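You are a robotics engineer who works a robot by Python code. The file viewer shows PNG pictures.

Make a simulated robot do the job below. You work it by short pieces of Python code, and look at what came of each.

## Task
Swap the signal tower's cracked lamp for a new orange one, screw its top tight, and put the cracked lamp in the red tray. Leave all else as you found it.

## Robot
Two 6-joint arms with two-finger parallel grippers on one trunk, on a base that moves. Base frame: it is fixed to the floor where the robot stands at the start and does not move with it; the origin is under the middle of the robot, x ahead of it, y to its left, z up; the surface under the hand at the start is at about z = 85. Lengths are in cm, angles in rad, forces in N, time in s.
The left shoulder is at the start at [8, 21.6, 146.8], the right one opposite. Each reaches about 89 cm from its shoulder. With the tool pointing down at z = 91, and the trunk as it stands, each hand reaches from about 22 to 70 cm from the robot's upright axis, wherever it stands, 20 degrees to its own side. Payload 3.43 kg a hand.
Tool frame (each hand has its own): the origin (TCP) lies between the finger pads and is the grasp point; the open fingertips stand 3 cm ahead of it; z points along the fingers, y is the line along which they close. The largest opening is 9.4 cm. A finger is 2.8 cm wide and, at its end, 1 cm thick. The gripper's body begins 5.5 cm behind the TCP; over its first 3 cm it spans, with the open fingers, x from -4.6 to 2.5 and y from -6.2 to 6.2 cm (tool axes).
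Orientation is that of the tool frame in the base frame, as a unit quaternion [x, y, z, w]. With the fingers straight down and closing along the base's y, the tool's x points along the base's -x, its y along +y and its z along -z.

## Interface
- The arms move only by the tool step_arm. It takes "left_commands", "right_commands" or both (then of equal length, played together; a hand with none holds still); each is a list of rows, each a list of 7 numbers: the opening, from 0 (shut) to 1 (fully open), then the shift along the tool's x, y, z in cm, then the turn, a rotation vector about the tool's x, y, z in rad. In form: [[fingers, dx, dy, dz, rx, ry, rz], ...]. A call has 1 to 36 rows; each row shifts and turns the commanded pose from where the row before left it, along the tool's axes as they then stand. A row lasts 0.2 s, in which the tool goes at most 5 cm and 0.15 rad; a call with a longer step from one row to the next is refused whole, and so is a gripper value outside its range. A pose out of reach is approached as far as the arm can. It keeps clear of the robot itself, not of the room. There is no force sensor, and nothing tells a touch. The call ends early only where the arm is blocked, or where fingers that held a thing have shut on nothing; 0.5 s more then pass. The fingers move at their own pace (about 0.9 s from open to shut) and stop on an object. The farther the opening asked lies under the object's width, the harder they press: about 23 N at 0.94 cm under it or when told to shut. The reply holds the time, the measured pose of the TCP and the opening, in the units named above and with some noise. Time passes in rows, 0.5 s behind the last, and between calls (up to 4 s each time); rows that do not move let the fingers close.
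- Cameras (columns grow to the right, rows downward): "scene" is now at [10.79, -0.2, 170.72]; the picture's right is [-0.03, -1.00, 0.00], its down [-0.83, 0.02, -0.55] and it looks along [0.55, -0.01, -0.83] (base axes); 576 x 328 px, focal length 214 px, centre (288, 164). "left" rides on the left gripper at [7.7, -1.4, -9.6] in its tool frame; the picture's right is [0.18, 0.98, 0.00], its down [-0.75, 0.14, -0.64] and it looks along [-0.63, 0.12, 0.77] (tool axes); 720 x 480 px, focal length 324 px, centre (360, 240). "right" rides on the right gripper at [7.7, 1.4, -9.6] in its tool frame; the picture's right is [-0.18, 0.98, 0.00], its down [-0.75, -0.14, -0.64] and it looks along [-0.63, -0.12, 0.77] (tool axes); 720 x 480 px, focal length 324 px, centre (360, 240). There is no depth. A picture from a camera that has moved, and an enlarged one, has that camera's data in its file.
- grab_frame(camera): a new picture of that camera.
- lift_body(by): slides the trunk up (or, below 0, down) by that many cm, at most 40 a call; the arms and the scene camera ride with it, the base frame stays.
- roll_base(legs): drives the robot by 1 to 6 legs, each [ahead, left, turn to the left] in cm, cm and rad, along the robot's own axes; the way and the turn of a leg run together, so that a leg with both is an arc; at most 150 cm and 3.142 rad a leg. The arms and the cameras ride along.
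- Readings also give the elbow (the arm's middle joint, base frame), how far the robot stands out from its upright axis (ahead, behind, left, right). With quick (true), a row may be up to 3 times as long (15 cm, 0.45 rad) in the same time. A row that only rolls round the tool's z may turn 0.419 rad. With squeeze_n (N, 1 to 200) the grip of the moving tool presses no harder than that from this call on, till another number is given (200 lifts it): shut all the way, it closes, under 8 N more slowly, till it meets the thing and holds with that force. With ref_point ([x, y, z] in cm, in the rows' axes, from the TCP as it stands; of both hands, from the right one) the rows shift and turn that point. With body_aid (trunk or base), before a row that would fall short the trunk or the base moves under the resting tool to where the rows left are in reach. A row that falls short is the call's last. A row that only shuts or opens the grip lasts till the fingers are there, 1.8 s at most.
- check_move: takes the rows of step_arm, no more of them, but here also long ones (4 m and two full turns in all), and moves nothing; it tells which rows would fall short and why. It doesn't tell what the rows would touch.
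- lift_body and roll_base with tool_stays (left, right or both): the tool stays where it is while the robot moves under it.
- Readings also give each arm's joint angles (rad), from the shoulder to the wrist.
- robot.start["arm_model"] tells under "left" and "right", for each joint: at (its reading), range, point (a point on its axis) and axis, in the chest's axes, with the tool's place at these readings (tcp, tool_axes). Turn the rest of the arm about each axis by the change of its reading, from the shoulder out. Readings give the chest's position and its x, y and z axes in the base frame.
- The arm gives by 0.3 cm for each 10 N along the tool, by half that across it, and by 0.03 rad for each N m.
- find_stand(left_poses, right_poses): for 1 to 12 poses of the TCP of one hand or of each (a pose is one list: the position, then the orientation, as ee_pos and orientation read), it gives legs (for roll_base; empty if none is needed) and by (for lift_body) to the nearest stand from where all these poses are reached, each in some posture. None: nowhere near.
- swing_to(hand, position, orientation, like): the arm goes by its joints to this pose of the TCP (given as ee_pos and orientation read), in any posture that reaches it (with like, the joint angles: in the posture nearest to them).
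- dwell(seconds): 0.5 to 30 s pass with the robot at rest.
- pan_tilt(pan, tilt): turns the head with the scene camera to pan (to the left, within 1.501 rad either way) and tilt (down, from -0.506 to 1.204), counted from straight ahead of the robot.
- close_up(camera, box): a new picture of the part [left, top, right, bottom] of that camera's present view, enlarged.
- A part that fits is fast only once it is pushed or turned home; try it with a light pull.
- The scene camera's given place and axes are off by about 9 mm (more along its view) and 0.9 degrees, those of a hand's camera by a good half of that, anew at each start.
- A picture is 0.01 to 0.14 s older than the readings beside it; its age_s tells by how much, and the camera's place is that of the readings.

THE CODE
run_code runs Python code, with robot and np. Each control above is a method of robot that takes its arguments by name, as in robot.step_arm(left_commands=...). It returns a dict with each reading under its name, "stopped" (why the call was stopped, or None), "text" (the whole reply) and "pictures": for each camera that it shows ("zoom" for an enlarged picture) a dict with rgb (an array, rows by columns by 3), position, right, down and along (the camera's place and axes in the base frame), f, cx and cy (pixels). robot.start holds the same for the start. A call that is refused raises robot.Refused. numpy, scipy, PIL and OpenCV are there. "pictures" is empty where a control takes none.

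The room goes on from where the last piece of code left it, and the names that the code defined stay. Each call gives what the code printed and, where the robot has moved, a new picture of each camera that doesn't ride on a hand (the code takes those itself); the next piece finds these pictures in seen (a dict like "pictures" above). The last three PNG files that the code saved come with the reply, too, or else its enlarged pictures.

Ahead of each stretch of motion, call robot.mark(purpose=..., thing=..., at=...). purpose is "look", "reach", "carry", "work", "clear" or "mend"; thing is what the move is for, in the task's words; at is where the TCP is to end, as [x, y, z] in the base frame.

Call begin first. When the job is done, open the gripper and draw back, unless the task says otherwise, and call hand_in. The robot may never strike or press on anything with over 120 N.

Request:
begin()

```text
The code runs in /workdir/runs/start0.
time: 0.0
left_ee_pos: [42.63, 17.32, 99.92]
left_orientation: [0.001, 1.0, 0.0, 0.0]
left_width: 9.39
left_joint angles: [-0.122, 0.023, 0.0, 1.976, 0.0, -1.998, 0.122]
left_elbow: [12.41, 21.01, 110.75]
right_ee_pos: [43.67, -14.6, 100.01]
right_orientation: [0.0, 1.0, 0.0, 0.0]
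right_width: 9.41
right_joint angles: [-0.194, 0.061, 0.0, 1.932, 0.0, -1.993, 0.195]
right_elbow: [13.96, -20.33, 111.04]
trunk travel left (down, up): [-80.0, 4.0]
robot x, y, heading: [0.0, -0.36, 0.001]
stands out: [48.3, 33.2, 30.5, 30.4]
chest position: [0.14, -0.04, 146.81]
chest axes: [[1.0, 0.0, -0.0002], [0.0, 1.0, 0.0], [0.0002, 0.0, 1.0]]
head pan, tilt: [-0.026, 0.986]
at 0 s; pictures: scene
```

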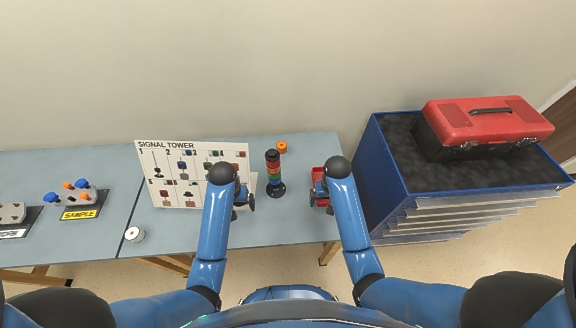

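```python
from PIL import Image
def save(p,name): Image.fromarray(np.asarray(p['rgb']).astype(np.uint8)).save(name)
r=robot.close_up(camera='scene',box=[128,130,258,215]); print(r['text']); save(r['pictures']['zoom'],'a.png')
r=robot.close_up(camera='scene',box=[235,130,345,215]); save(r['pictures']['zoom'],'b.png')
print({k:v for k,v in r['pictures']['zoom'].items() if k!='rgb'}, r['pictures']['zoom']['rgb'].shape)
print(robot.start.keys()); print(robot.start['arm_model'])
```

```text
3.86 times; it has an f, cx and cy of its own
{'position': array([ 10.79,  -0.2 , 170.72]), 'right': array([-0.0256, -0.9997,  0.    ]), 'down': array([-0.834 ,  0.0213, -0.5514]), 'along': array([ 0.5512, -0.0141, -0.8343]), 'f': 825.0, 'cx': 280.3, 'cy': 131.2, 'age_s': 0.031} (328, 576, 3)
dict_keys(['stopped', 'text', 'time', 'left_ee_pos', 'left_orientation', 'left_width', 'left_joint angles', 'left_elbow', 'right_ee_pos', 'right_orientation', 'right_width', 'right_joint angles', 'right_elbow', 'trunk travel left (down, up)', 'robot x, y, heading', 'stands out', 'chest position', 'chest axes', 'head pan, tilt', 'pictures', 'arm_model'])
{'left': {'at': [-0.122, 0.02286, 0.0, 1.97624, 0.0, -1.9991, 0.122], 'range': [[-1.8675, 1.8675], [-1.15192, 2.16421], [0.0, 0.0], [0.03491, 2.56563], [-2.86234, 2.86234], [-2.00713, 2.00713], [-3.00197, 3.00197]], 'point': [[7.97, 21.56, 10.21], [7.97, 21.56, 0.02], [8.22, 21.53, -10.85], [12.48, 21.01, -36.13], [23.18, 19.7, -35.27], [42.68, 17.31, -26.3], [42.68, 17.31, -33.3]], 'axis': [[-0.0002, 0.0, 1.0], [-0.1216, -0.9926, 0.0], [0.0, 0.0, 0.0], [-0.1216, -0.9926, 0.0], [-0.9028, 0.1107, -0.4155], [-0.1216, -0.9926, -0.0001], [-0.0003, 0.0, 1.0]], 'slides': [False, False, False, False, False, False, False], 'tcp': [42.68, 17.31, -46.8], 'tool_axes':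 [[-1.0, 0.0, -0.0003], [0.0, 1.0, 0.0], [0.0003, 0.0, -1.0]]}, 'right': {'at': [-0.19443, 0.06039, 0.0, 1.93208, 0.00017, -1.99229, 0.19495], 'range': [[-1.8675, 1.8675], [-1.15192, 2.16421], [0.0, 0.0], [0.03491, 2.56563], [-2.86234, 2.86234], [-2.00713, 2.00713], [-3.00197, 3.00197]], 'point': [[7.97, -21.56, 10.21], [7.97, -21.56, 0.02], [8.62, -21.44, -10.83], [13.75, -20.43, -35.93], [24.34, -18.34, -35.15], [43.67, -14.54, -26.3], [43.67, -14.54, -33.3]], 'axis': [[0.0002, 0.0, -1.0], [0.1931, -0.9812, 0.0], [0.0, 0.0, 0.0], [0.1931, -0.9812, 0.0], [0.8951, 0.1762, 0.4095], [0.1932, -0.9812, -0.0001], [0.0003, 0.0001, -1.0]], 'slides': [False, False, False, False, False, False, False], 'tcp': [43.67, -14.54, -46.8], 'tool_axes': [[-1.0, 0.0005, -0.0003], [0.0005, 1.0, 0.0001], [0.0003, 0.0001, -1.0]]}}
at 0 s; pictures: a.png, b.png
```

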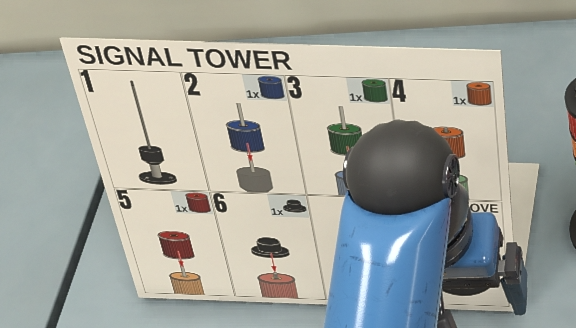

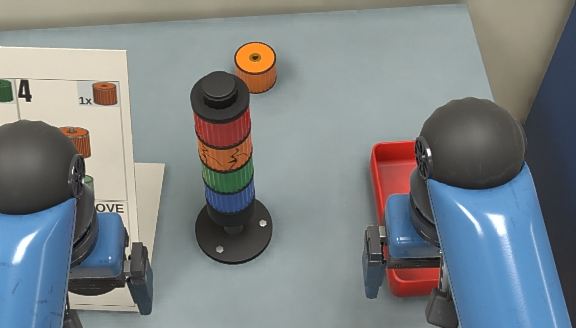

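```python
r=robot.grab_frame(camera='left'); save(r['pictures']['left'],'a.png'); L0=r['pictures']['left']
r=robot.grab_frame(camera='right'); save(r['pictures']['right'],'b.png'); R0=r['pictures']['right']
r=robot.close_up(camera='scene',box=[245,138,305,202]); save(r['pictures']['zoom'],'c.png'); Z0=r['pictures']['zoom']
for p in (L0,R0,Z0): print({k:v for k,v in p.items() if k!='rgb'}, p['rgb'].shape)
```

```text
{'position': array([ 34.96,  15.86, 109.6 ]), 'right': array([-1.836e-01,  9.830e-01, -1.000e-04]), 'down': array([0.7536, 0.1408, 0.6421]), 'along': array([ 0.6312,  0.1178, -0.7667]), 'f': 324.3, 'cx': 360.0, 'cy': 240.0, 'age_s': 0.014} (480, 720, 3)
{'position': array([ 36.01, -13.3 , 109.69]), 'right': array([ 0.1849,  0.9827, -0.0013]), 'down': array([ 0.7537, -0.1409,  0.6419]), 'along': array([ 0.6307, -0.1197, -0.7668]), 'f': 324.3, 'cx': 360.0, 'cy': 240.0, 'age_s': 0.02} (480, 720, 3)
{'position': array([ 10.79,  -0.2 , 170.72]), 'right': array([-0.0256, -0.9997,  0.    ]), 'down': array([-0.834 ,  0.0213, -0.5514]), 'along': array([ 0.5512, -0.0141, -0.8343]), 'f': 1095.7, 'cx': 354.6, 'cy': 133.2, 'age_s': 0.031} (328, 576, 3)
at 0 s; pictures: a.png, b.png, c.png
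```

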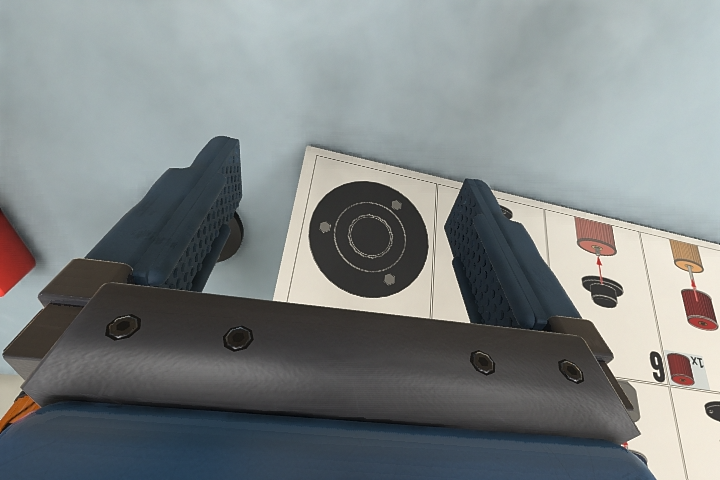

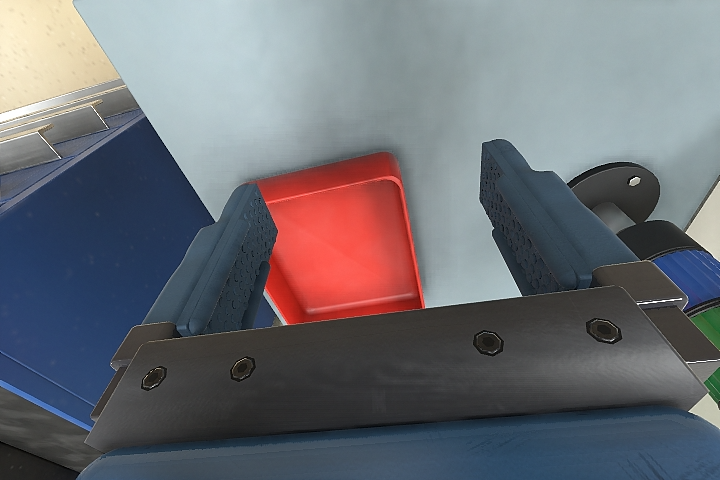

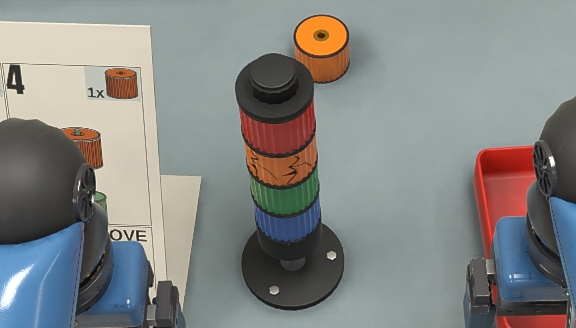

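```python
r=robot.close_up(camera='scene',box=[130,135,200,175]); save(r['pictures']['zoom'],'a.png')
r=robot.close_up(camera='scene',box=[140,172,210,212]); save(r['pictures']['zoom'],'b.png')
r=robot.close_up(camera='left',box=[260,130,720,440]); Image.fromarray(r['pictures']['zoom']['rgb'][::-1,::-1].astype(np.uint8)).save('c.png')
```

```text
at 0 s; pictures: a.png, b.png, c.png
```

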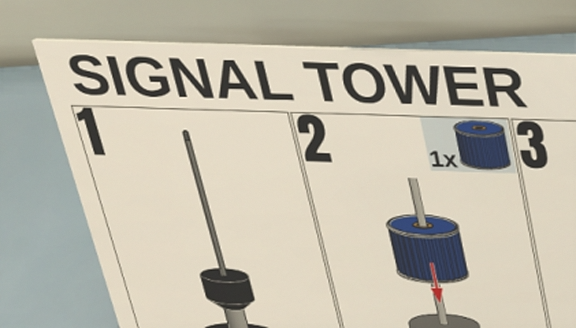

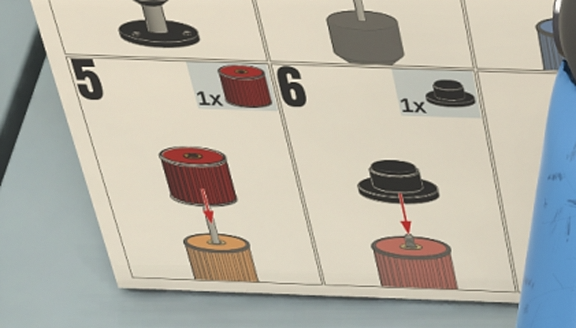

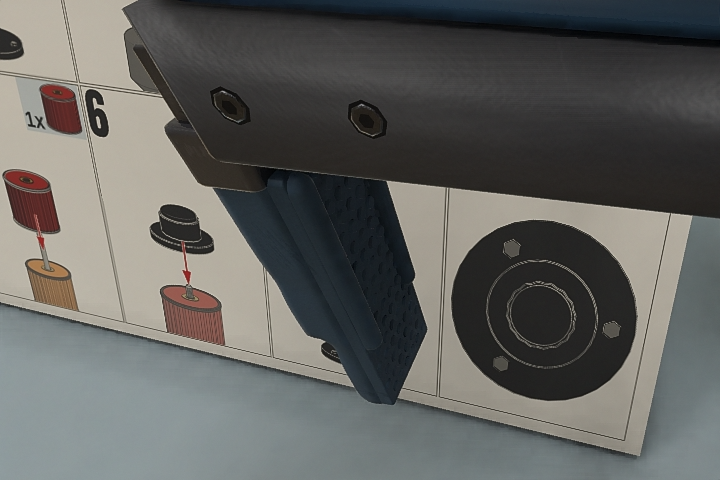

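```python
def zoom(cam,box,name,scale=2,flip=False):
    r=robot.close_up(camera=cam,box=box); p=r['pictures']['zoom']
    im=Image.fromarray(np.asarray(p['rgb']).astype(np.uint8))
    im=im.resize((im.width*scale,im.height*scale),Image.BICUBIC)
    if flip: im=im.rotate(180)
    im.save(name); return p
Za=zoom('scene',[250,136,310,170],'a.png'); Zb=zoom('scene',[246,166,306,200],'b.png'); Zc=zoom('scene',[0,140,170,260],'c.png')
for p in (Za,Zb): print({k:v for k,v in p.items() if k!='rgb'}, p['rgb'].shape)
```

```text
{'position': array([ 10.79,  -0.2 , 170.72]), 'right': array([-0.0256, -0.9997,  0.    ]), 'down': array([-0.834 ,  0.0213, -0.5514]), 'along': array([ 0.5512, -0.0141, -0.8343]), 'f': 2052.4, 'cx': 364.8, 'cy': 269.6, 'age_s': 0.031} (328, 576, 3)
{'position': array([ 10.79,  -0.2 , 170.72]), 'right': array([-0.0256, -0.9997,  0.    ]), 'down': array([-0.834 ,  0.0213, -0.5514]), 'along': array([ 0.5512, -0.0141, -0.8343]), 'f': 2052.4, 'cx': 403.2, 'cy': -18.4, 'age_s': 0.031} (328, 576, 3)
at 0 s; pictures: a.png, b.png, c.png
```

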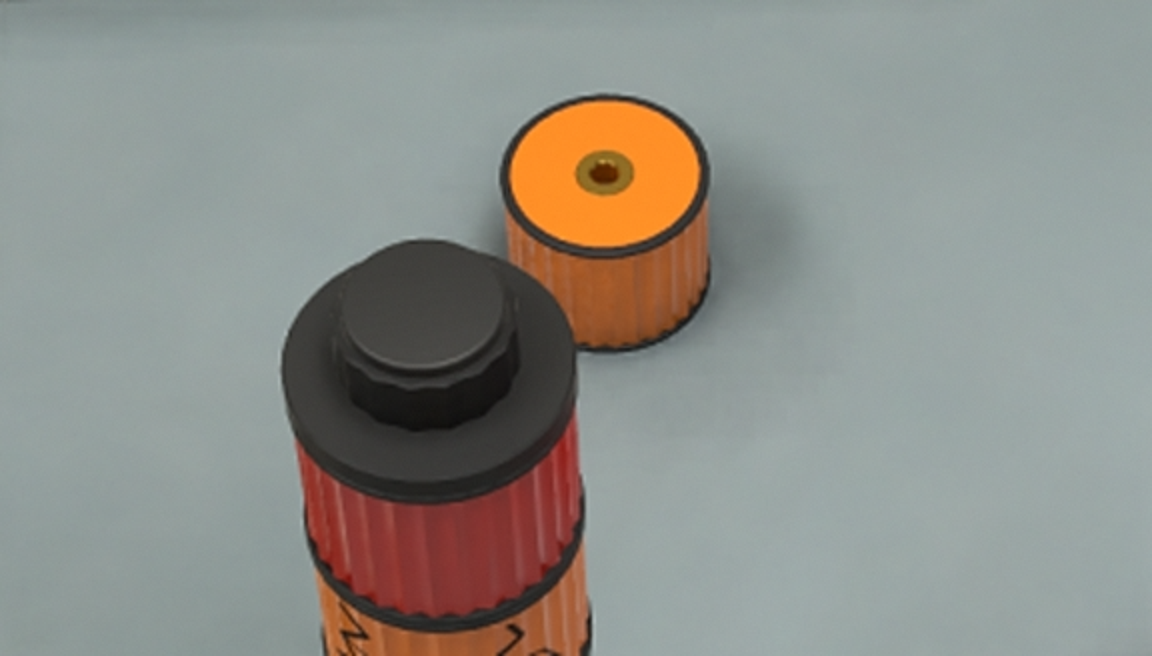

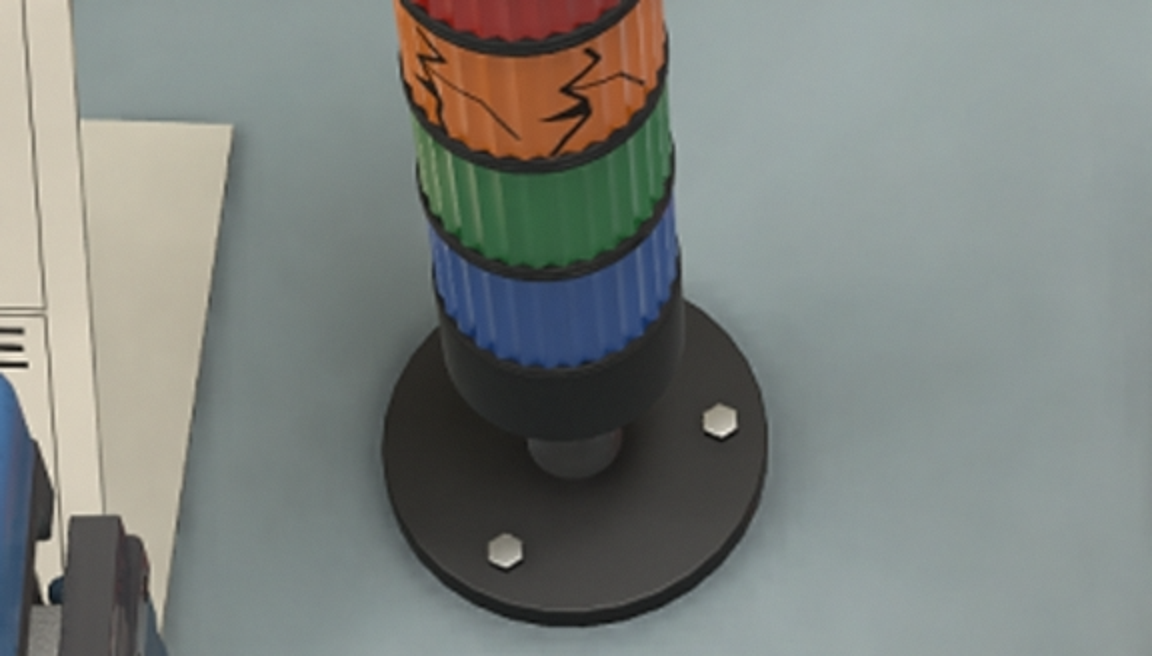

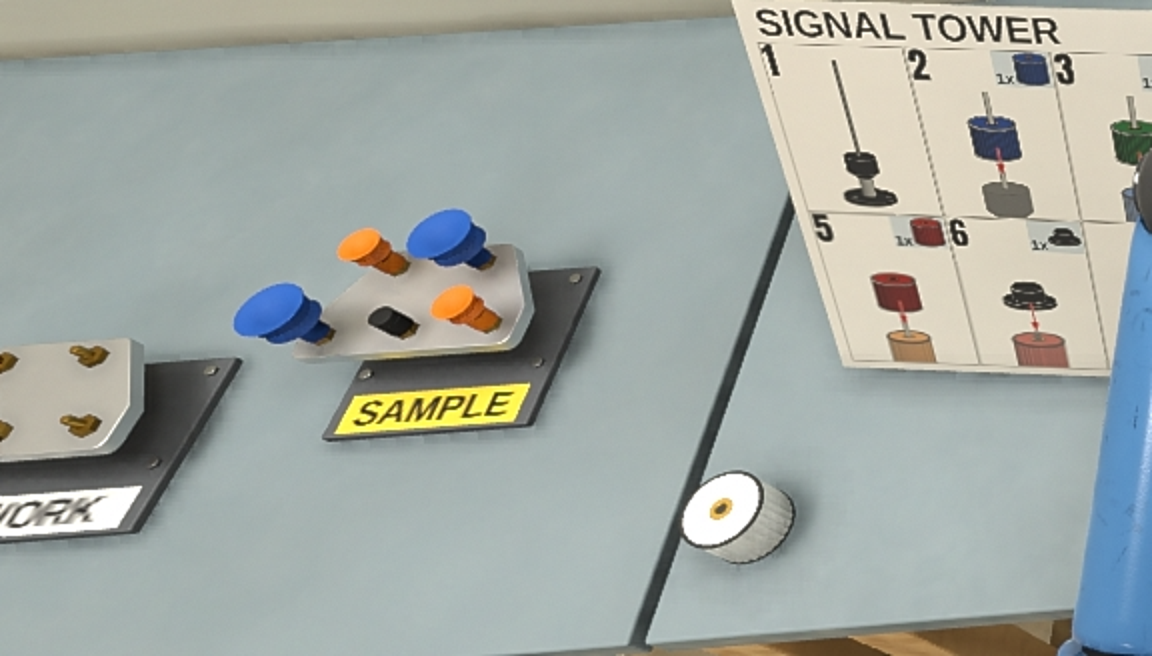

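```python
def ray(p,u,v):
    d=p['along']+p['right']*(u-p['cx'])/p['f']+p['down']*(v-p['cy'])/p['f']
    return np.array(p['position'],float), d/np.linalg.norm(d)
def onz(p,u,v,z):
    o,d=ray(p,u,v); return o+d*(z-o[2])/d[2]
def proj(p,P):
    d=np.asarray(P,float)-p['position']; w=d@p['along']
    return np.stack([p['cx']+p['f']*(d@p['right'])/w, p['cy']+p['f']*(d@p['down'])/w],-1)
def tri(rs):
    A=np.zeros((3,3));b=np.zeros(3)
    for o,d in rs:
        M=np.eye(3)-np.outer(d,d);A+=M;b+=M@o
    P=np.linalg.solve(A,b); return P,[np.linalg.norm(np.cross(P-o,d)) for o,d in rs]
np.set_printoptions(precision=2,suppress=True)
for z in (85,85.8):
  print('base',[onz(Zb,u/2,v/2,z) for u,v in [(384,440),(768,435),(575,610),(575,626)]])
  print('bolts',onz(Zb,720/2,421/2,z),onz(Zb,505/2,550/2,z), onz(R0,635,182,z))
print(tri([ray(Zb,505/2,550/2),ray(R0,635,182)]))
print('new bottom front',onz(Za,610/2,352/2,85), onz(Za,711/2,275/2,85))
for z in (88,89,89.5,90): print(z,'new top',onz(Za,604/2,173/2,z),onz(Za,501/2,176/2,z),onz(Za,710/2,176/2,z),onz(Za,606/2,258/2,z))
for z in (108,110,112,114,116): print(z,'cap top',onz(Za,423/2,304/2,z),onz(Za,341/2,304/2,z),onz(Za,505/2,304/2,z), 'flange',onz(Za,282/2,370/2,z),onz(Za,578/2,365/2,z))
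S0=robot.start['pictures']['scene']
print('tray',[onz(S0,u,v,88) for u,v in [(312,168),(310,207)]],[onz(R0,u,v,88) for u,v in [(395,151),(255,181),(424,308)]])
print('table',[onz(S0,u,v,85) for u,v in [(337,131),(345,240),(200,250),(240,137)]])
```

```text
base [array([54.39,  8.51, 85.  ]), array([54.29, -0.42, 85.  ]), array([49.99,  4.04, 85.  ]), array([49.59,  4.04, 85.  ])]
bolts [54.69  0.69 85.  ] [51.52  5.65 85.  ] [54.27  7.37 85.  ]
base [array([53.99,  8.43, 85.8 ]), array([53.89, -0.42, 85.8 ]), array([49.62,  4.  , 85.8 ]), array([49.23,  4.  , 85.8 ])]
bolts [54.28  0.68 85.8 ] [51.14  5.6  85.8 ] [53.67  6.7  85.8 ]
(array([51.31,  5.23, 87.52]), [np.float64(0.9389825445646451), np.float64(0.9389825445646529)])
new bottom front [73.29  1.29 85.  ] [75.71 -1.37 85.  ]
88 new top [76.79  1.34 88.  ] [76.76  3.98 88.  ] [76.62 -1.38 88.  ] [74.05  1.31 88.  ]
89 new top [75.99  1.32 89.  ] [75.96  3.93 89.  ] [75.82 -1.37 89.  ] [73.28  1.29 89.  ]
89.5 new top [75.59  1.31 89.5 ] [75.56  3.9  89.5 ] [75.43 -1.36 89.5 ] [72.9   1.28 89.5 ]
90 new top [75.19  1.3  90.  ] [75.16  3.88 90.  ] [75.03 -1.35 90.  ] [72.52  1.27 90.  ]
108 cap top [ 57.74   4.44 108.  ] [ 57.78   6.   108.  ] [ 57.7    2.88 108.  ] flange [ 56.26   7.07 108.  ] [ 56.23   1.5  108.  ]
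110 cap top [ 56.24   4.29 110.  ] [ 56.28   5.8  110.  ] [ 56.21   2.78 110.  ] flange [ 54.81   6.84 110.  ] [ 54.78   1.44 110.  ]
112 cap top [ 54.75   4.14 112.  ] [ 54.78   5.6  112.  ] [ 54.71   2.68 112.  ] flange [ 53.36   6.6  112.  ] [ 53.34   1.39 112.  ]
114 cap top [ 53.25   3.99 114.  ] [ 53.29   5.4  114.  ] [ 53.21   2.58 114.  ] flange [ 51.91   6.37 114.  ] [ 51.89   1.33 114.  ]
116 cap top [ 51.75   3.85 116.  ] [ 51.79   5.21 116.  ] [ 51.72   2.48 116.  ] flange [ 50.46   6.14 116.  ] [ 50.44   1.28 116.  ]
tray [array([ 62.96, -12.53,  88.  ]), array([ 44.12, -10.06,  88.  ])] [array([ 46.22, -12.72,  88.  ]), array([ 46.66, -23.42,  88.  ]), array([ 64.31, -11.77,  88.  ])]
table [array([ 87.91, -28.4 ,  85.  ]), array([ 31.42, -22.92,  85.  ]), array([29.16, 32.75, 85.  ]), array([85.03, 23.08, 85.  ])]
at 0 s; pictures: none, as the robot has not moved
```

```python
from scipy.spatial.transform import Rotation as Rot
from scipy.optimize import least_squares
def onx(p,u,v,x):
    o,d=ray(p,u,v); return o+d*(x-o[0])/d[0]
print('rings',[onx(Zb,u/2,v/2,51.35) for u,v in [(565,441),(556,372),(546,274),(535,166),(522,47)]],[onx(Za,u/2,v/2,51.35) for u,v in [(445,624),(432,497),(430,480)]], onx(Za,430/2,430/2,52.35))
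A=onz(S0,154.5,206.5,85);B=onz(Z0,172,328,85)
print('board bottom',A,onz(S0,251.5,209.5,85),onz(L0,307,145,85))
for z in (104,106,108,110): print(z,onz(S0,135,140,z),onz(S0,248.5,143,z))
AM=robot.start['arm_model']
def fk(side,q,pts=False):
    m=AM[side]; R=np.eye(3); t=np.zeros(3); P=[]
    for i in range(7):
        a=np.array(m['axis'][i]); p=np.array(m['point'][i]); P.append(R@p+t)
        if np.linalg.norm(a)<.5: continue
        Ri=Rot.from_rotvec(a/np.linalg.norm(a)*(q[i]-m['at'][i])).as_matrix()
        t=t+R@(p-Ri@p); R=R@Ri
    T=R@np.array(m['tcp'])+t; RR=R@np.array(m['tool_axes']).T
    return (T,RR,np.array(P)) if pts else (T,RR)
def Rz(a): return Rot.from_rotvec([0,0,a]).as_matrix()
def Ry(a): return Rot.from_rotvec([0,a,0]).as_matrix()
DOWN=np.diag([-1.,1,-1])
def ori(az,tilt=0): return Rz(az)@Ry(-tilt)@DOWN
def ik(side,P,R,chest,head,q0=None):
    Rc=Rz(head); Pl=Rc.T@(np.array(P)-chest); Rl=Rc.T@R
    m=AM[side]; idx=[0,1,3,4,5,6]; lo=np.array([m['range'][i][0] for i in idx]); hi=np.array([m['range'][i][1] for i in idx])
    q0=np.array(m['at'] if q0 is None else q0)
    def full(x):
        q=np.zeros(7); q[idx]=x; return q
    def f(x):
        T,RR=fk(side,full(x)); return np.r_[T-Pl,30*Rot.from_matrix(RR@Rl.T).as_rotvec()]
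    s=least_squares(f,np.clip(q0[idx],lo+1e-3,hi-1e-3),bounds=(lo,hi))
    q=full(s.x); pts=fk(side,q,True)[2]@Rc.T+chest
    return q,np.linalg.norm(s.fun),pts
for chest,head in [((-2,0,146.8),0.5),((0,0,150.8),0.5),((-3,0,146.8),0.5)]:
    chest=np.array(chest,float); print(chest,head)
    for z in (113,116,118,120):
        q,e,pts=ik('left',[54,4,z],ori(0),chest,head); print(' L',z,q,round(e,2),pts[3])
    for P,az in (([54,4,103],.55),([54,4,118],.55),([75.5,1.3,88.7],.55),([55,-17.5,89],0),([42,-6,88.7],.55)):
        q,e,pts=ik('right',P,ori(az,.56),chest,head); print(' R',P,q,round(e,2),pts[3],pts[5])
```

```text
rings [array([51.35,  4.  , 90.74]), array([51.35,  4.03, 93.93]), array([51.35,  4.02, 98.16]), array([ 51.35,   4.01, 102.43]), array([ 51.35,   4.01, 106.73])] [array([ 51.35,   4.01, 106.69]), array([ 51.35,   4.  , 110.88]), array([ 51.35,   4.  , 111.41])] [ 52.35   4.01 111.5 ]
board bottom [47.24 55.59 85.  ] [44.85 14.31 85.  ] [46.31 13.69 85.  ]
104 [ 68.07  60.17 104.  ] [ 65.34  14.21 104.  ]
106 [ 66.35  58.36 106.  ] [ 63.71  13.78 106.  ]
108 [ 64.64  56.55 108.  ] [ 62.07  13.35 108.  ]
110 [ 62.92  54.74 110.  ] [ 60.44  12.92 110.  ]
[ -2.    0.  146.8] 0.5
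 L 113 [-0.81  0.91  0.    0.97  0.   -1.88  0.31] 0.0 [ 24.07  13.46 127.43]
 L 116 [-0.81  0.93  0.    1.01  0.   -1.95  0.31] 0.0 [ 24.55  13.31 128.25]
 L 118 [-0.81  0.96  0.    1.04  0.   -1.99  0.31] 0.0 [ 24.92  13.19 128.92]
 L 120 [-0.81  0.99  0.    1.02  0.   -2.01  0.31] 0.58 [ 25.52  13.   130.08]
 R [54, 4, 103] [ 0.07 -0.05  0.    2.05  0.07 -1.45 -0.11] 0.0 [ 17.07 -14.31 110.44] [ 44.72  -1.69 120.37]
 R [54, 4, 118] [ 0.07  0.19  0.    2.32  0.07 -1.95 -0.08] 0.0 [ 24.92 -10.73 111.95] [ 44.72  -1.69 135.37]
 R [75.5, 1.3, 88.7] [ 0.29  0.56  0.    0.74  0.25 -0.79 -0.48] 0.0 [ 37.21 -10.5  118.06] [ 66.22  -4.39 106.07]
 R [55, -17.5, 89] [ 0.58 -0.18  0.    1.74  0.05 -1.   -0.1 ] 0.0 [ 12.51 -14.87 110.5 ] [ 44.12 -17.5  106.37]
 R [42, -6, 88.7] [ 0.31 -0.48  0.    1.95  0.23 -0.95 -0.44] 0.0 [  2.08 -17.7  112.99] [ 32.72 -11.69 106.07]
[  0.    0.  150.8] 0.5
 L 113 [-0.82  0.81  0.    1.04  0.   -1.85  0.32] 0.0 [ 24.    13.81 128.45]
 L 116 [-0.82  0.83  0.    1.09  0.   -1.92  0.32] 0.0 [ 24.45  13.66 129.07]
 L 118 [-0.82  0.85  0.    1.12  0.   -1.97  0.32] 0.0 [ 24.81  13.54 129.61]
 L 120 [-0.82  0.87  0.    1.14  0.   -2.01  0.32] 0.17 [ 25.27  13.39 130.3 ]
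 R [54, 4, 103] [ 0.04 -0.13  0.    2.    0.05 -1.32 -0.09] 0.0 [ 16.51 -15.51 114.4 ] [ 44.72  -1.69 120.37]
 R [54, 4, 118] [ 0.04  0.06  0.    2.32  0.05 -1.82 -0.07] 0.0 [ 22.67 -12.49 114.88] [ 44.72  -1.69 135.37]
 R [75.5, 1.3, 88.7] [ 0.28  0.56  0.    0.6   0.29 -0.65 -0.52] 0.0 [ 39.16 -10.32 122.05] [ 66.22  -4.39 106.07]
 R [55, -17.5, 89] [ 0.59 -0.21  0.    1.64  0.06 -0.87 -0.12] 0.0 [ 13.34 -14.74 114.61] [ 44.12 -17.5  106.37]
 R [42, -6, 88.7] [ 0.28 -0.5   0.    1.83  0.24 -0.81 -0.45] 0.0 [  3.48 -18.18 117.27] [ 32.72 -11.69 106.07]
[ -3.    0.  146.8] 0.5
 L 113 [-0.8   0.95  0.    0.89  0.   -1.84  0.3 ] 0.0 [ 23.82  13.38 128.66]
 L 116 [-0.8   0.97  0.    0.94  0.   -1.91  0.3 ] 0.0 [ 24.23  13.25 129.42]
 L 118 [-0.8   0.99  0.    0.96  0.   -1.95  0.3 ] 0.0 [ 24.55  13.15 130.06]
 L 120 [-0.8   1.01  0.    0.98  0.   -2.    0.3 ] 0.0 [ 24.91  13.04 130.8 ]
 R [54, 4, 103] [ 0.08 -0.03  0.    2.03  0.07 -1.44 -0.12] 0.0 [ 16.9  -13.97 110.5 ] [ 44.72  -1.69 120.37]
 R [54, 4, 118] [ 0.08  0.21  0.    2.29  0.08 -1.94 -0.09] 0.0 [ 24.6  -10.57 112.16] [ 44.72  -1.69 135.37]
 R [75.5, 1.3, 88.7] [ 0.3   0.61  0.    0.65  0.27 -0.75 -0.5 ] 0.0 [ 37.71 -10.28 119.3 ] [ 66.22  -4.39 106.07]
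 R [55, -17.5, 89] [ 0.58 -0.15  0.    1.71  0.05 -1.   -0.1 ] 0.0 [ 12.5  -14.95 110.44] [ 44.12 -17.5  106.37]
 R [42, -6, 88.7] [ 0.32 -0.45  0.    1.93  0.23 -0.96 -0.45] 0.0 [  1.95 -17.4  112.64] [ 32.72 -11.69 106.07]
at 0 s; pictures: none, as the robot has not moved
```

```python
Zd=zoom('scene',[200,200,440,328],'a.png'); Ze=zoom('scene',[290,160,380,230],'b.png'); Zf=zoom('scene',[205,175,285,230],'c.png')
```

```text
at 0 s; pictures: a.png, b.png, c.png
```

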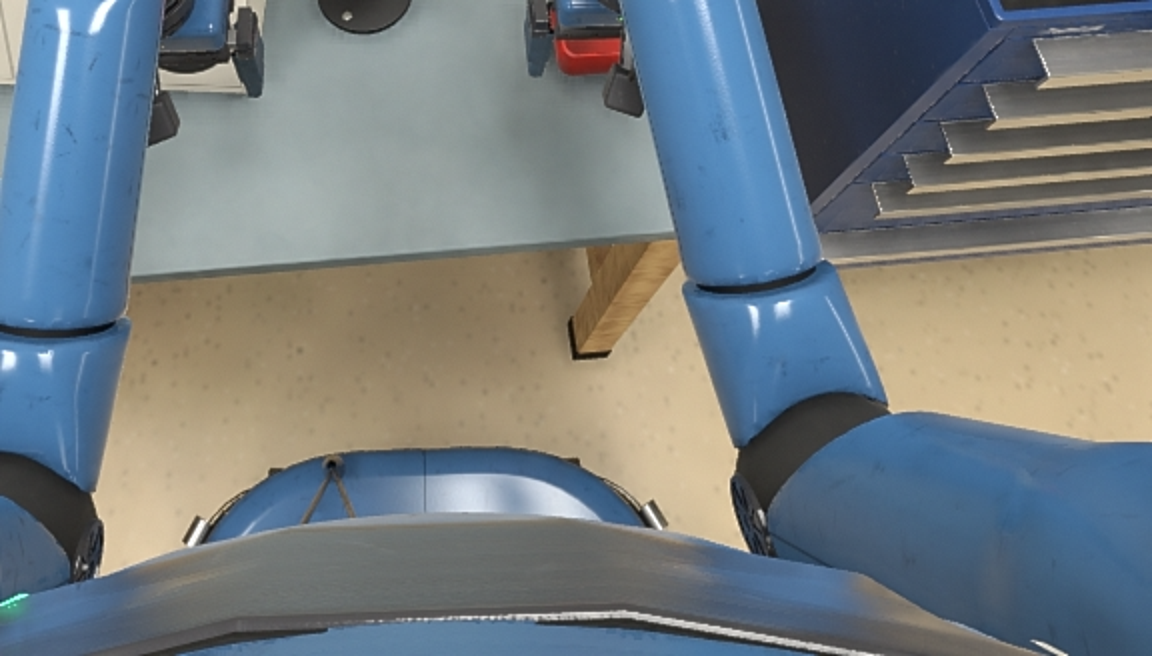

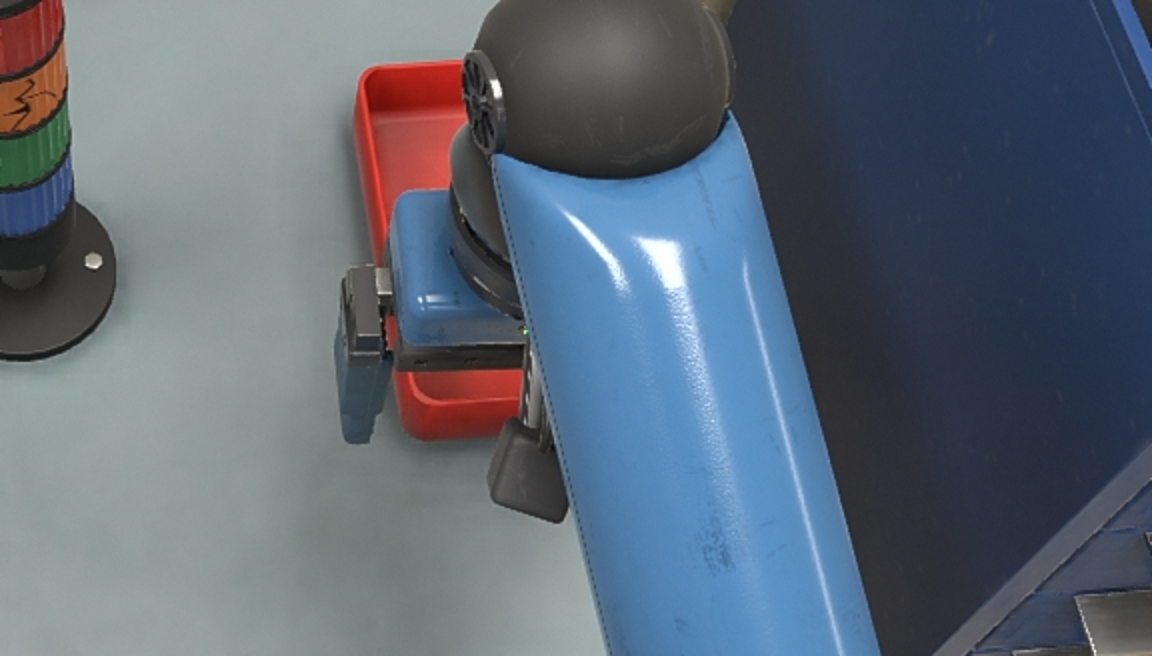

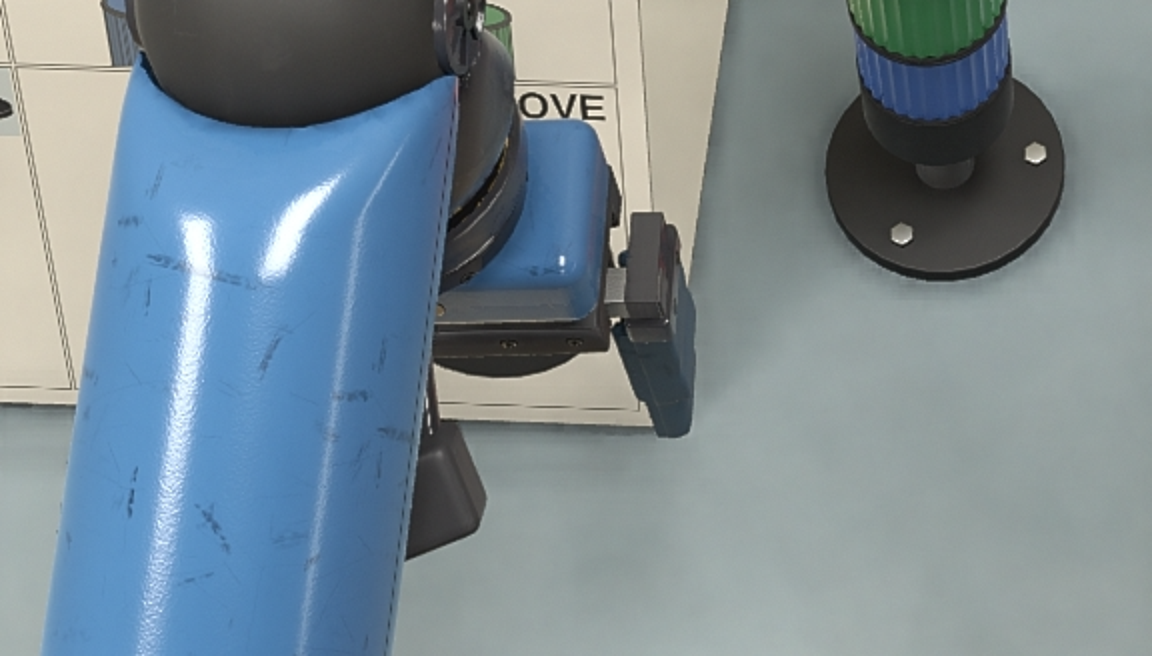

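```python
from scipy.spatial.transform import Slerp
ST=dict(robot.start)
CMD={s:[np.array(ST[s+'_ee_pos'],float),Rot.from_quat(ST[s+'_orientation']).as_matrix(),1.0] for s in ('left','right')}
def meas(s,r=None):
    r=r or ST; return np.array(r[s+'_ee_pos'],float),Rot.from_quat(r[s+'_orientation']).as_matrix()
def upd(r,show=True):
    ST.update({k:v for k,v in r.items()})
    if show:
        print('t',r.get('time'),'stopped',r['stopped'],'chest',r.get('chest position'))
        for s in ('left','right'):
            P,R=meas(s); print(' ',s,P,'dP',P-CMD[s][0],'dR',np.round(Rot.from_matrix(R@CMD[s][1].T).as_rotvec(),3).tolist(),'w',ST[s+'_width'],'q',np.array(ST[s+'_joint angles']))
def sync(s):
    CMD[s][0],CMD[s][1]=meas(s)
def plan(s,wps,v=3.5,w=0.14,blend=3.0,ramp=2):
    """wps: (P,R,grip); corners are rounded, speed ramps in and out"""
    W=[tuple(CMD[s])]
    for P,R,g in wps: W.append((W[-1][0] if P is None else np.array(P,float),W[-1][1] if R is None else R,W[-1][2] if g is None else g))
    n=len(W)-1; us=np.linspace(0,n,200*n+1); PP=np.array([x[0] for x in W])
    lin=lambda u:np.stack([np.interp(u,range(n+1),PP[:,k]) for k in range(3)],-1)
    Ps=lin(us)
    for i in range(1,n):
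        la,lb=np.linalg.norm(PP[i]-PP[i-1]),np.linalg.norm(PP[i+1]-PP[i])
        if min(la,lb)<1e-6 or blend<=0: continue
        a,b=min(.5,blend/la),min(.5,blend/lb); m=(us>=i-a)&(us<=i+b); u=us[m]
        t=np.where(u<i,.5*(u-i+a)/a,.5+.5*(u-i)/b)[:,None]
        Ps[m]=(1-t)**2*lin(i-a)+2*t*(1-t)*PP[i]+t**2*lin(i+b)
    sl=Slerp(range(n+1),Rot.from_matrix([x[1] for x in W])); Rs=sl(us)
    c=np.r_[0,np.cumsum(np.maximum(np.linalg.norm(np.diff(Ps,axis=0),axis=1)/v,(Rs[1:]*Rs[:-1].inv()).magnitude()/w)+1e-9)]
    N=1
    while True:
        k=np.arange(N); sp=np.minimum(1,np.minimum(k+1,N-k)/(ramp+1))
        if sp.sum()>=c[-1]: break
        N+=1
    cs=np.cumsum(sp)/sp.sum()*c[-1]; uu=np.clip(np.interp(cs,c,us),0,n)
    return [(np.array([np.interp(u,us,Ps[:,k]) for k in range(3)]),sl(u).as_matrix(),float(np.interp(u,range(n+1),[x[2] for x in W]))) for u in uu]
def torows(s,poses):
    P,R,_=CMD[s]; rows=[]
    for P2,R2,g in poses:
        rows.append([float(g)]+[float(x) for x in np.round(R.T@(P2-P),5)]+[float(x) for x in np.round(Rot.from_matrix(R.T@R2).as_rotvec(),6)]); P,R=P2,R2
    return rows
def run(left=None,right=None,show=True,**kw):
    d={k:list(x) for k,x in (('left',left),('right',right)) if x}; N=max(map(len,d.values()))
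    for k in d: d[k]+=[d[k][-1]]*(N-len(d[k]))
    for i in range(0,N,36):
        r=robot.step_arm(**{k+'_commands':torows(k,x[i:i+36]) for k,x in d.items()},**kw)
        for k,x in d.items(): CMD[k]=list(x[i:i+36][-1])
        upd(r,show)
        if r['stopped']: print(r['text']); break
    return r
def check(s,poses):
    r=robot.check_move(**{s+'_commands':torows(s,poses)}); print(r['text']); return r
def grab(cam,name=None,flip=True):
    p=robot.grab_frame(camera=cam)['pictures'][cam]
    if name:
        im=Image.fromarray(p['rgb'].astype(np.uint8)); (im.rotate(180) if flip and cam!='scene' else im).save(name)
    return p
TILT=0.56
pl=plan('right',[([43.7,-10,113],ori(0.95,TILT+.08),1)])
print(len(pl)); check('right',pl)
robot.mark(purpose='reach',thing='signal tower',at=[43.7,-10,113])
r=run(right=pl); print(r['text'])
R1=grab('right','a.png')
```

```text
11
every row is in reach
t 2.6 stopped None chest [0.12, -0.04, 146.81]
  left [42.63 17.32 99.9 ] dP [ 0.    0.   -0.02] dR [0.0, 0.0, 0.0] w 9.39 q [-0.12  0.02  0.    1.98  0.   -2.    0.12]
  right [ 43.63 -10.01 112.97] dP [-0.07 -0.01 -0.03] dR [-0.003, -0.002, -0.001] w 9.41 q [-0.06 -0.02  0.    2.35  0.5  -1.85 -0.63]
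time: 2.6
left_ee_pos: [42.63, 17.32, 99.9]
left_orientation: [0.001, 1.0, 0.0, 0.0]
left_width: 9.39
left_joint angles: [-0.122, 0.023, 0.0, 1.976, 0.0, -1.998, 0.122]
left_elbow: [12.41, 21.01, 110.75]
right_ee_pos: [43.63, -10.01, 112.97]
right_orientation: [-0.434, 0.844, 0.142, 0.28]
right_width: 9.41
right_joint angles: [-0.061, -0.024, 0.0, 2.347, 0.497, -1.847, -0.632]
right_elbow: [10.76, -21.22, 110.14]
right joints allow a turn about the tool's z of: [3.491, -2.269]
trunk travel left (down, up): [-80.0, 4.0]
robot x, y, heading: [0.0, -0.36, 0.001]
stands out: [50.0, 33.2, 30.4, 30.5]
chest position: [0.12, -0.04, 146.81]
chest axes: [[1.0, 0.0, -0.0001], [0.0, 1.0, 0.0], [0.0001, 0.0, 1.0]]
head pan, tilt: [-0.026, 0.986]
at 3 s; pictures: scene, a.png
```

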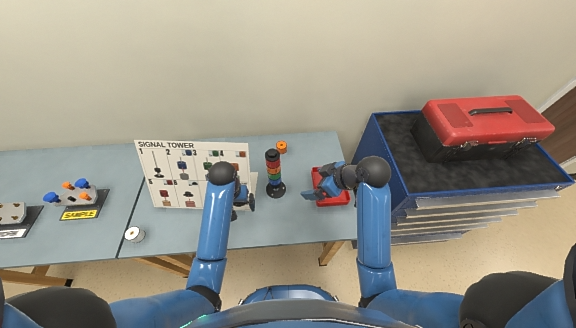

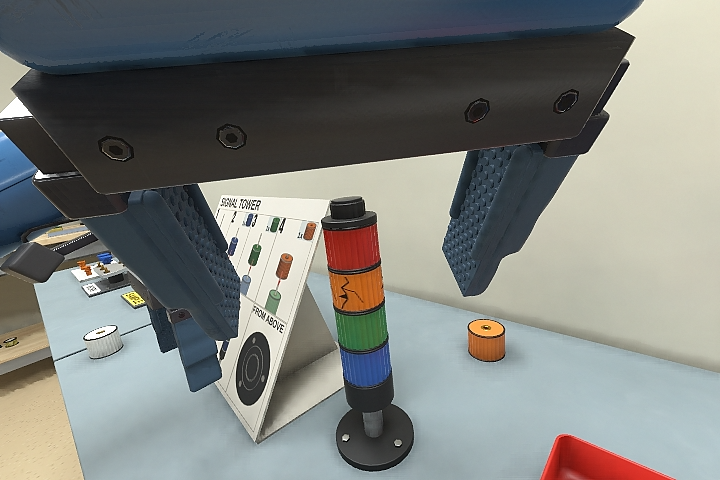

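```python
def fbox(l,t,r,b): return [720-r,480-b,720-l,480-t]
def fl(p):
    "the same picture turned upright, with its camera data"
    H,W=p['rgb'].shape[:2]; q=dict(p); q['rgb']=np.ascontiguousarray(p['rgb'][::-1,::-1]); q['right']=-p['right']; q['down']=-p['down']; q['cx']=W-p['cx']; q['cy']=H-p['cy']; return q
def hz(cam,box,name=None,scale=1):
    p=fl(robot.close_up(camera=cam,box=fbox(*box))['pictures']['zoom'])
    if name:
        im=Image.fromarray(p['rgb'].astype(np.uint8)); im.resize((int(im.width*scale),int(im.height*scale)),Image.BICUBIC).save(name)
    return p
R1=fl(R1)
R1a=hz('right',[270,185,435,295],'a.png',2); R1b=hz('right',[320,305,580,478],'b.png',2)
Zg=zoom('scene',[290,155,390,215],'c.png')
```

```text
at 3 s; pictures: a.png, b.png, c.png
```

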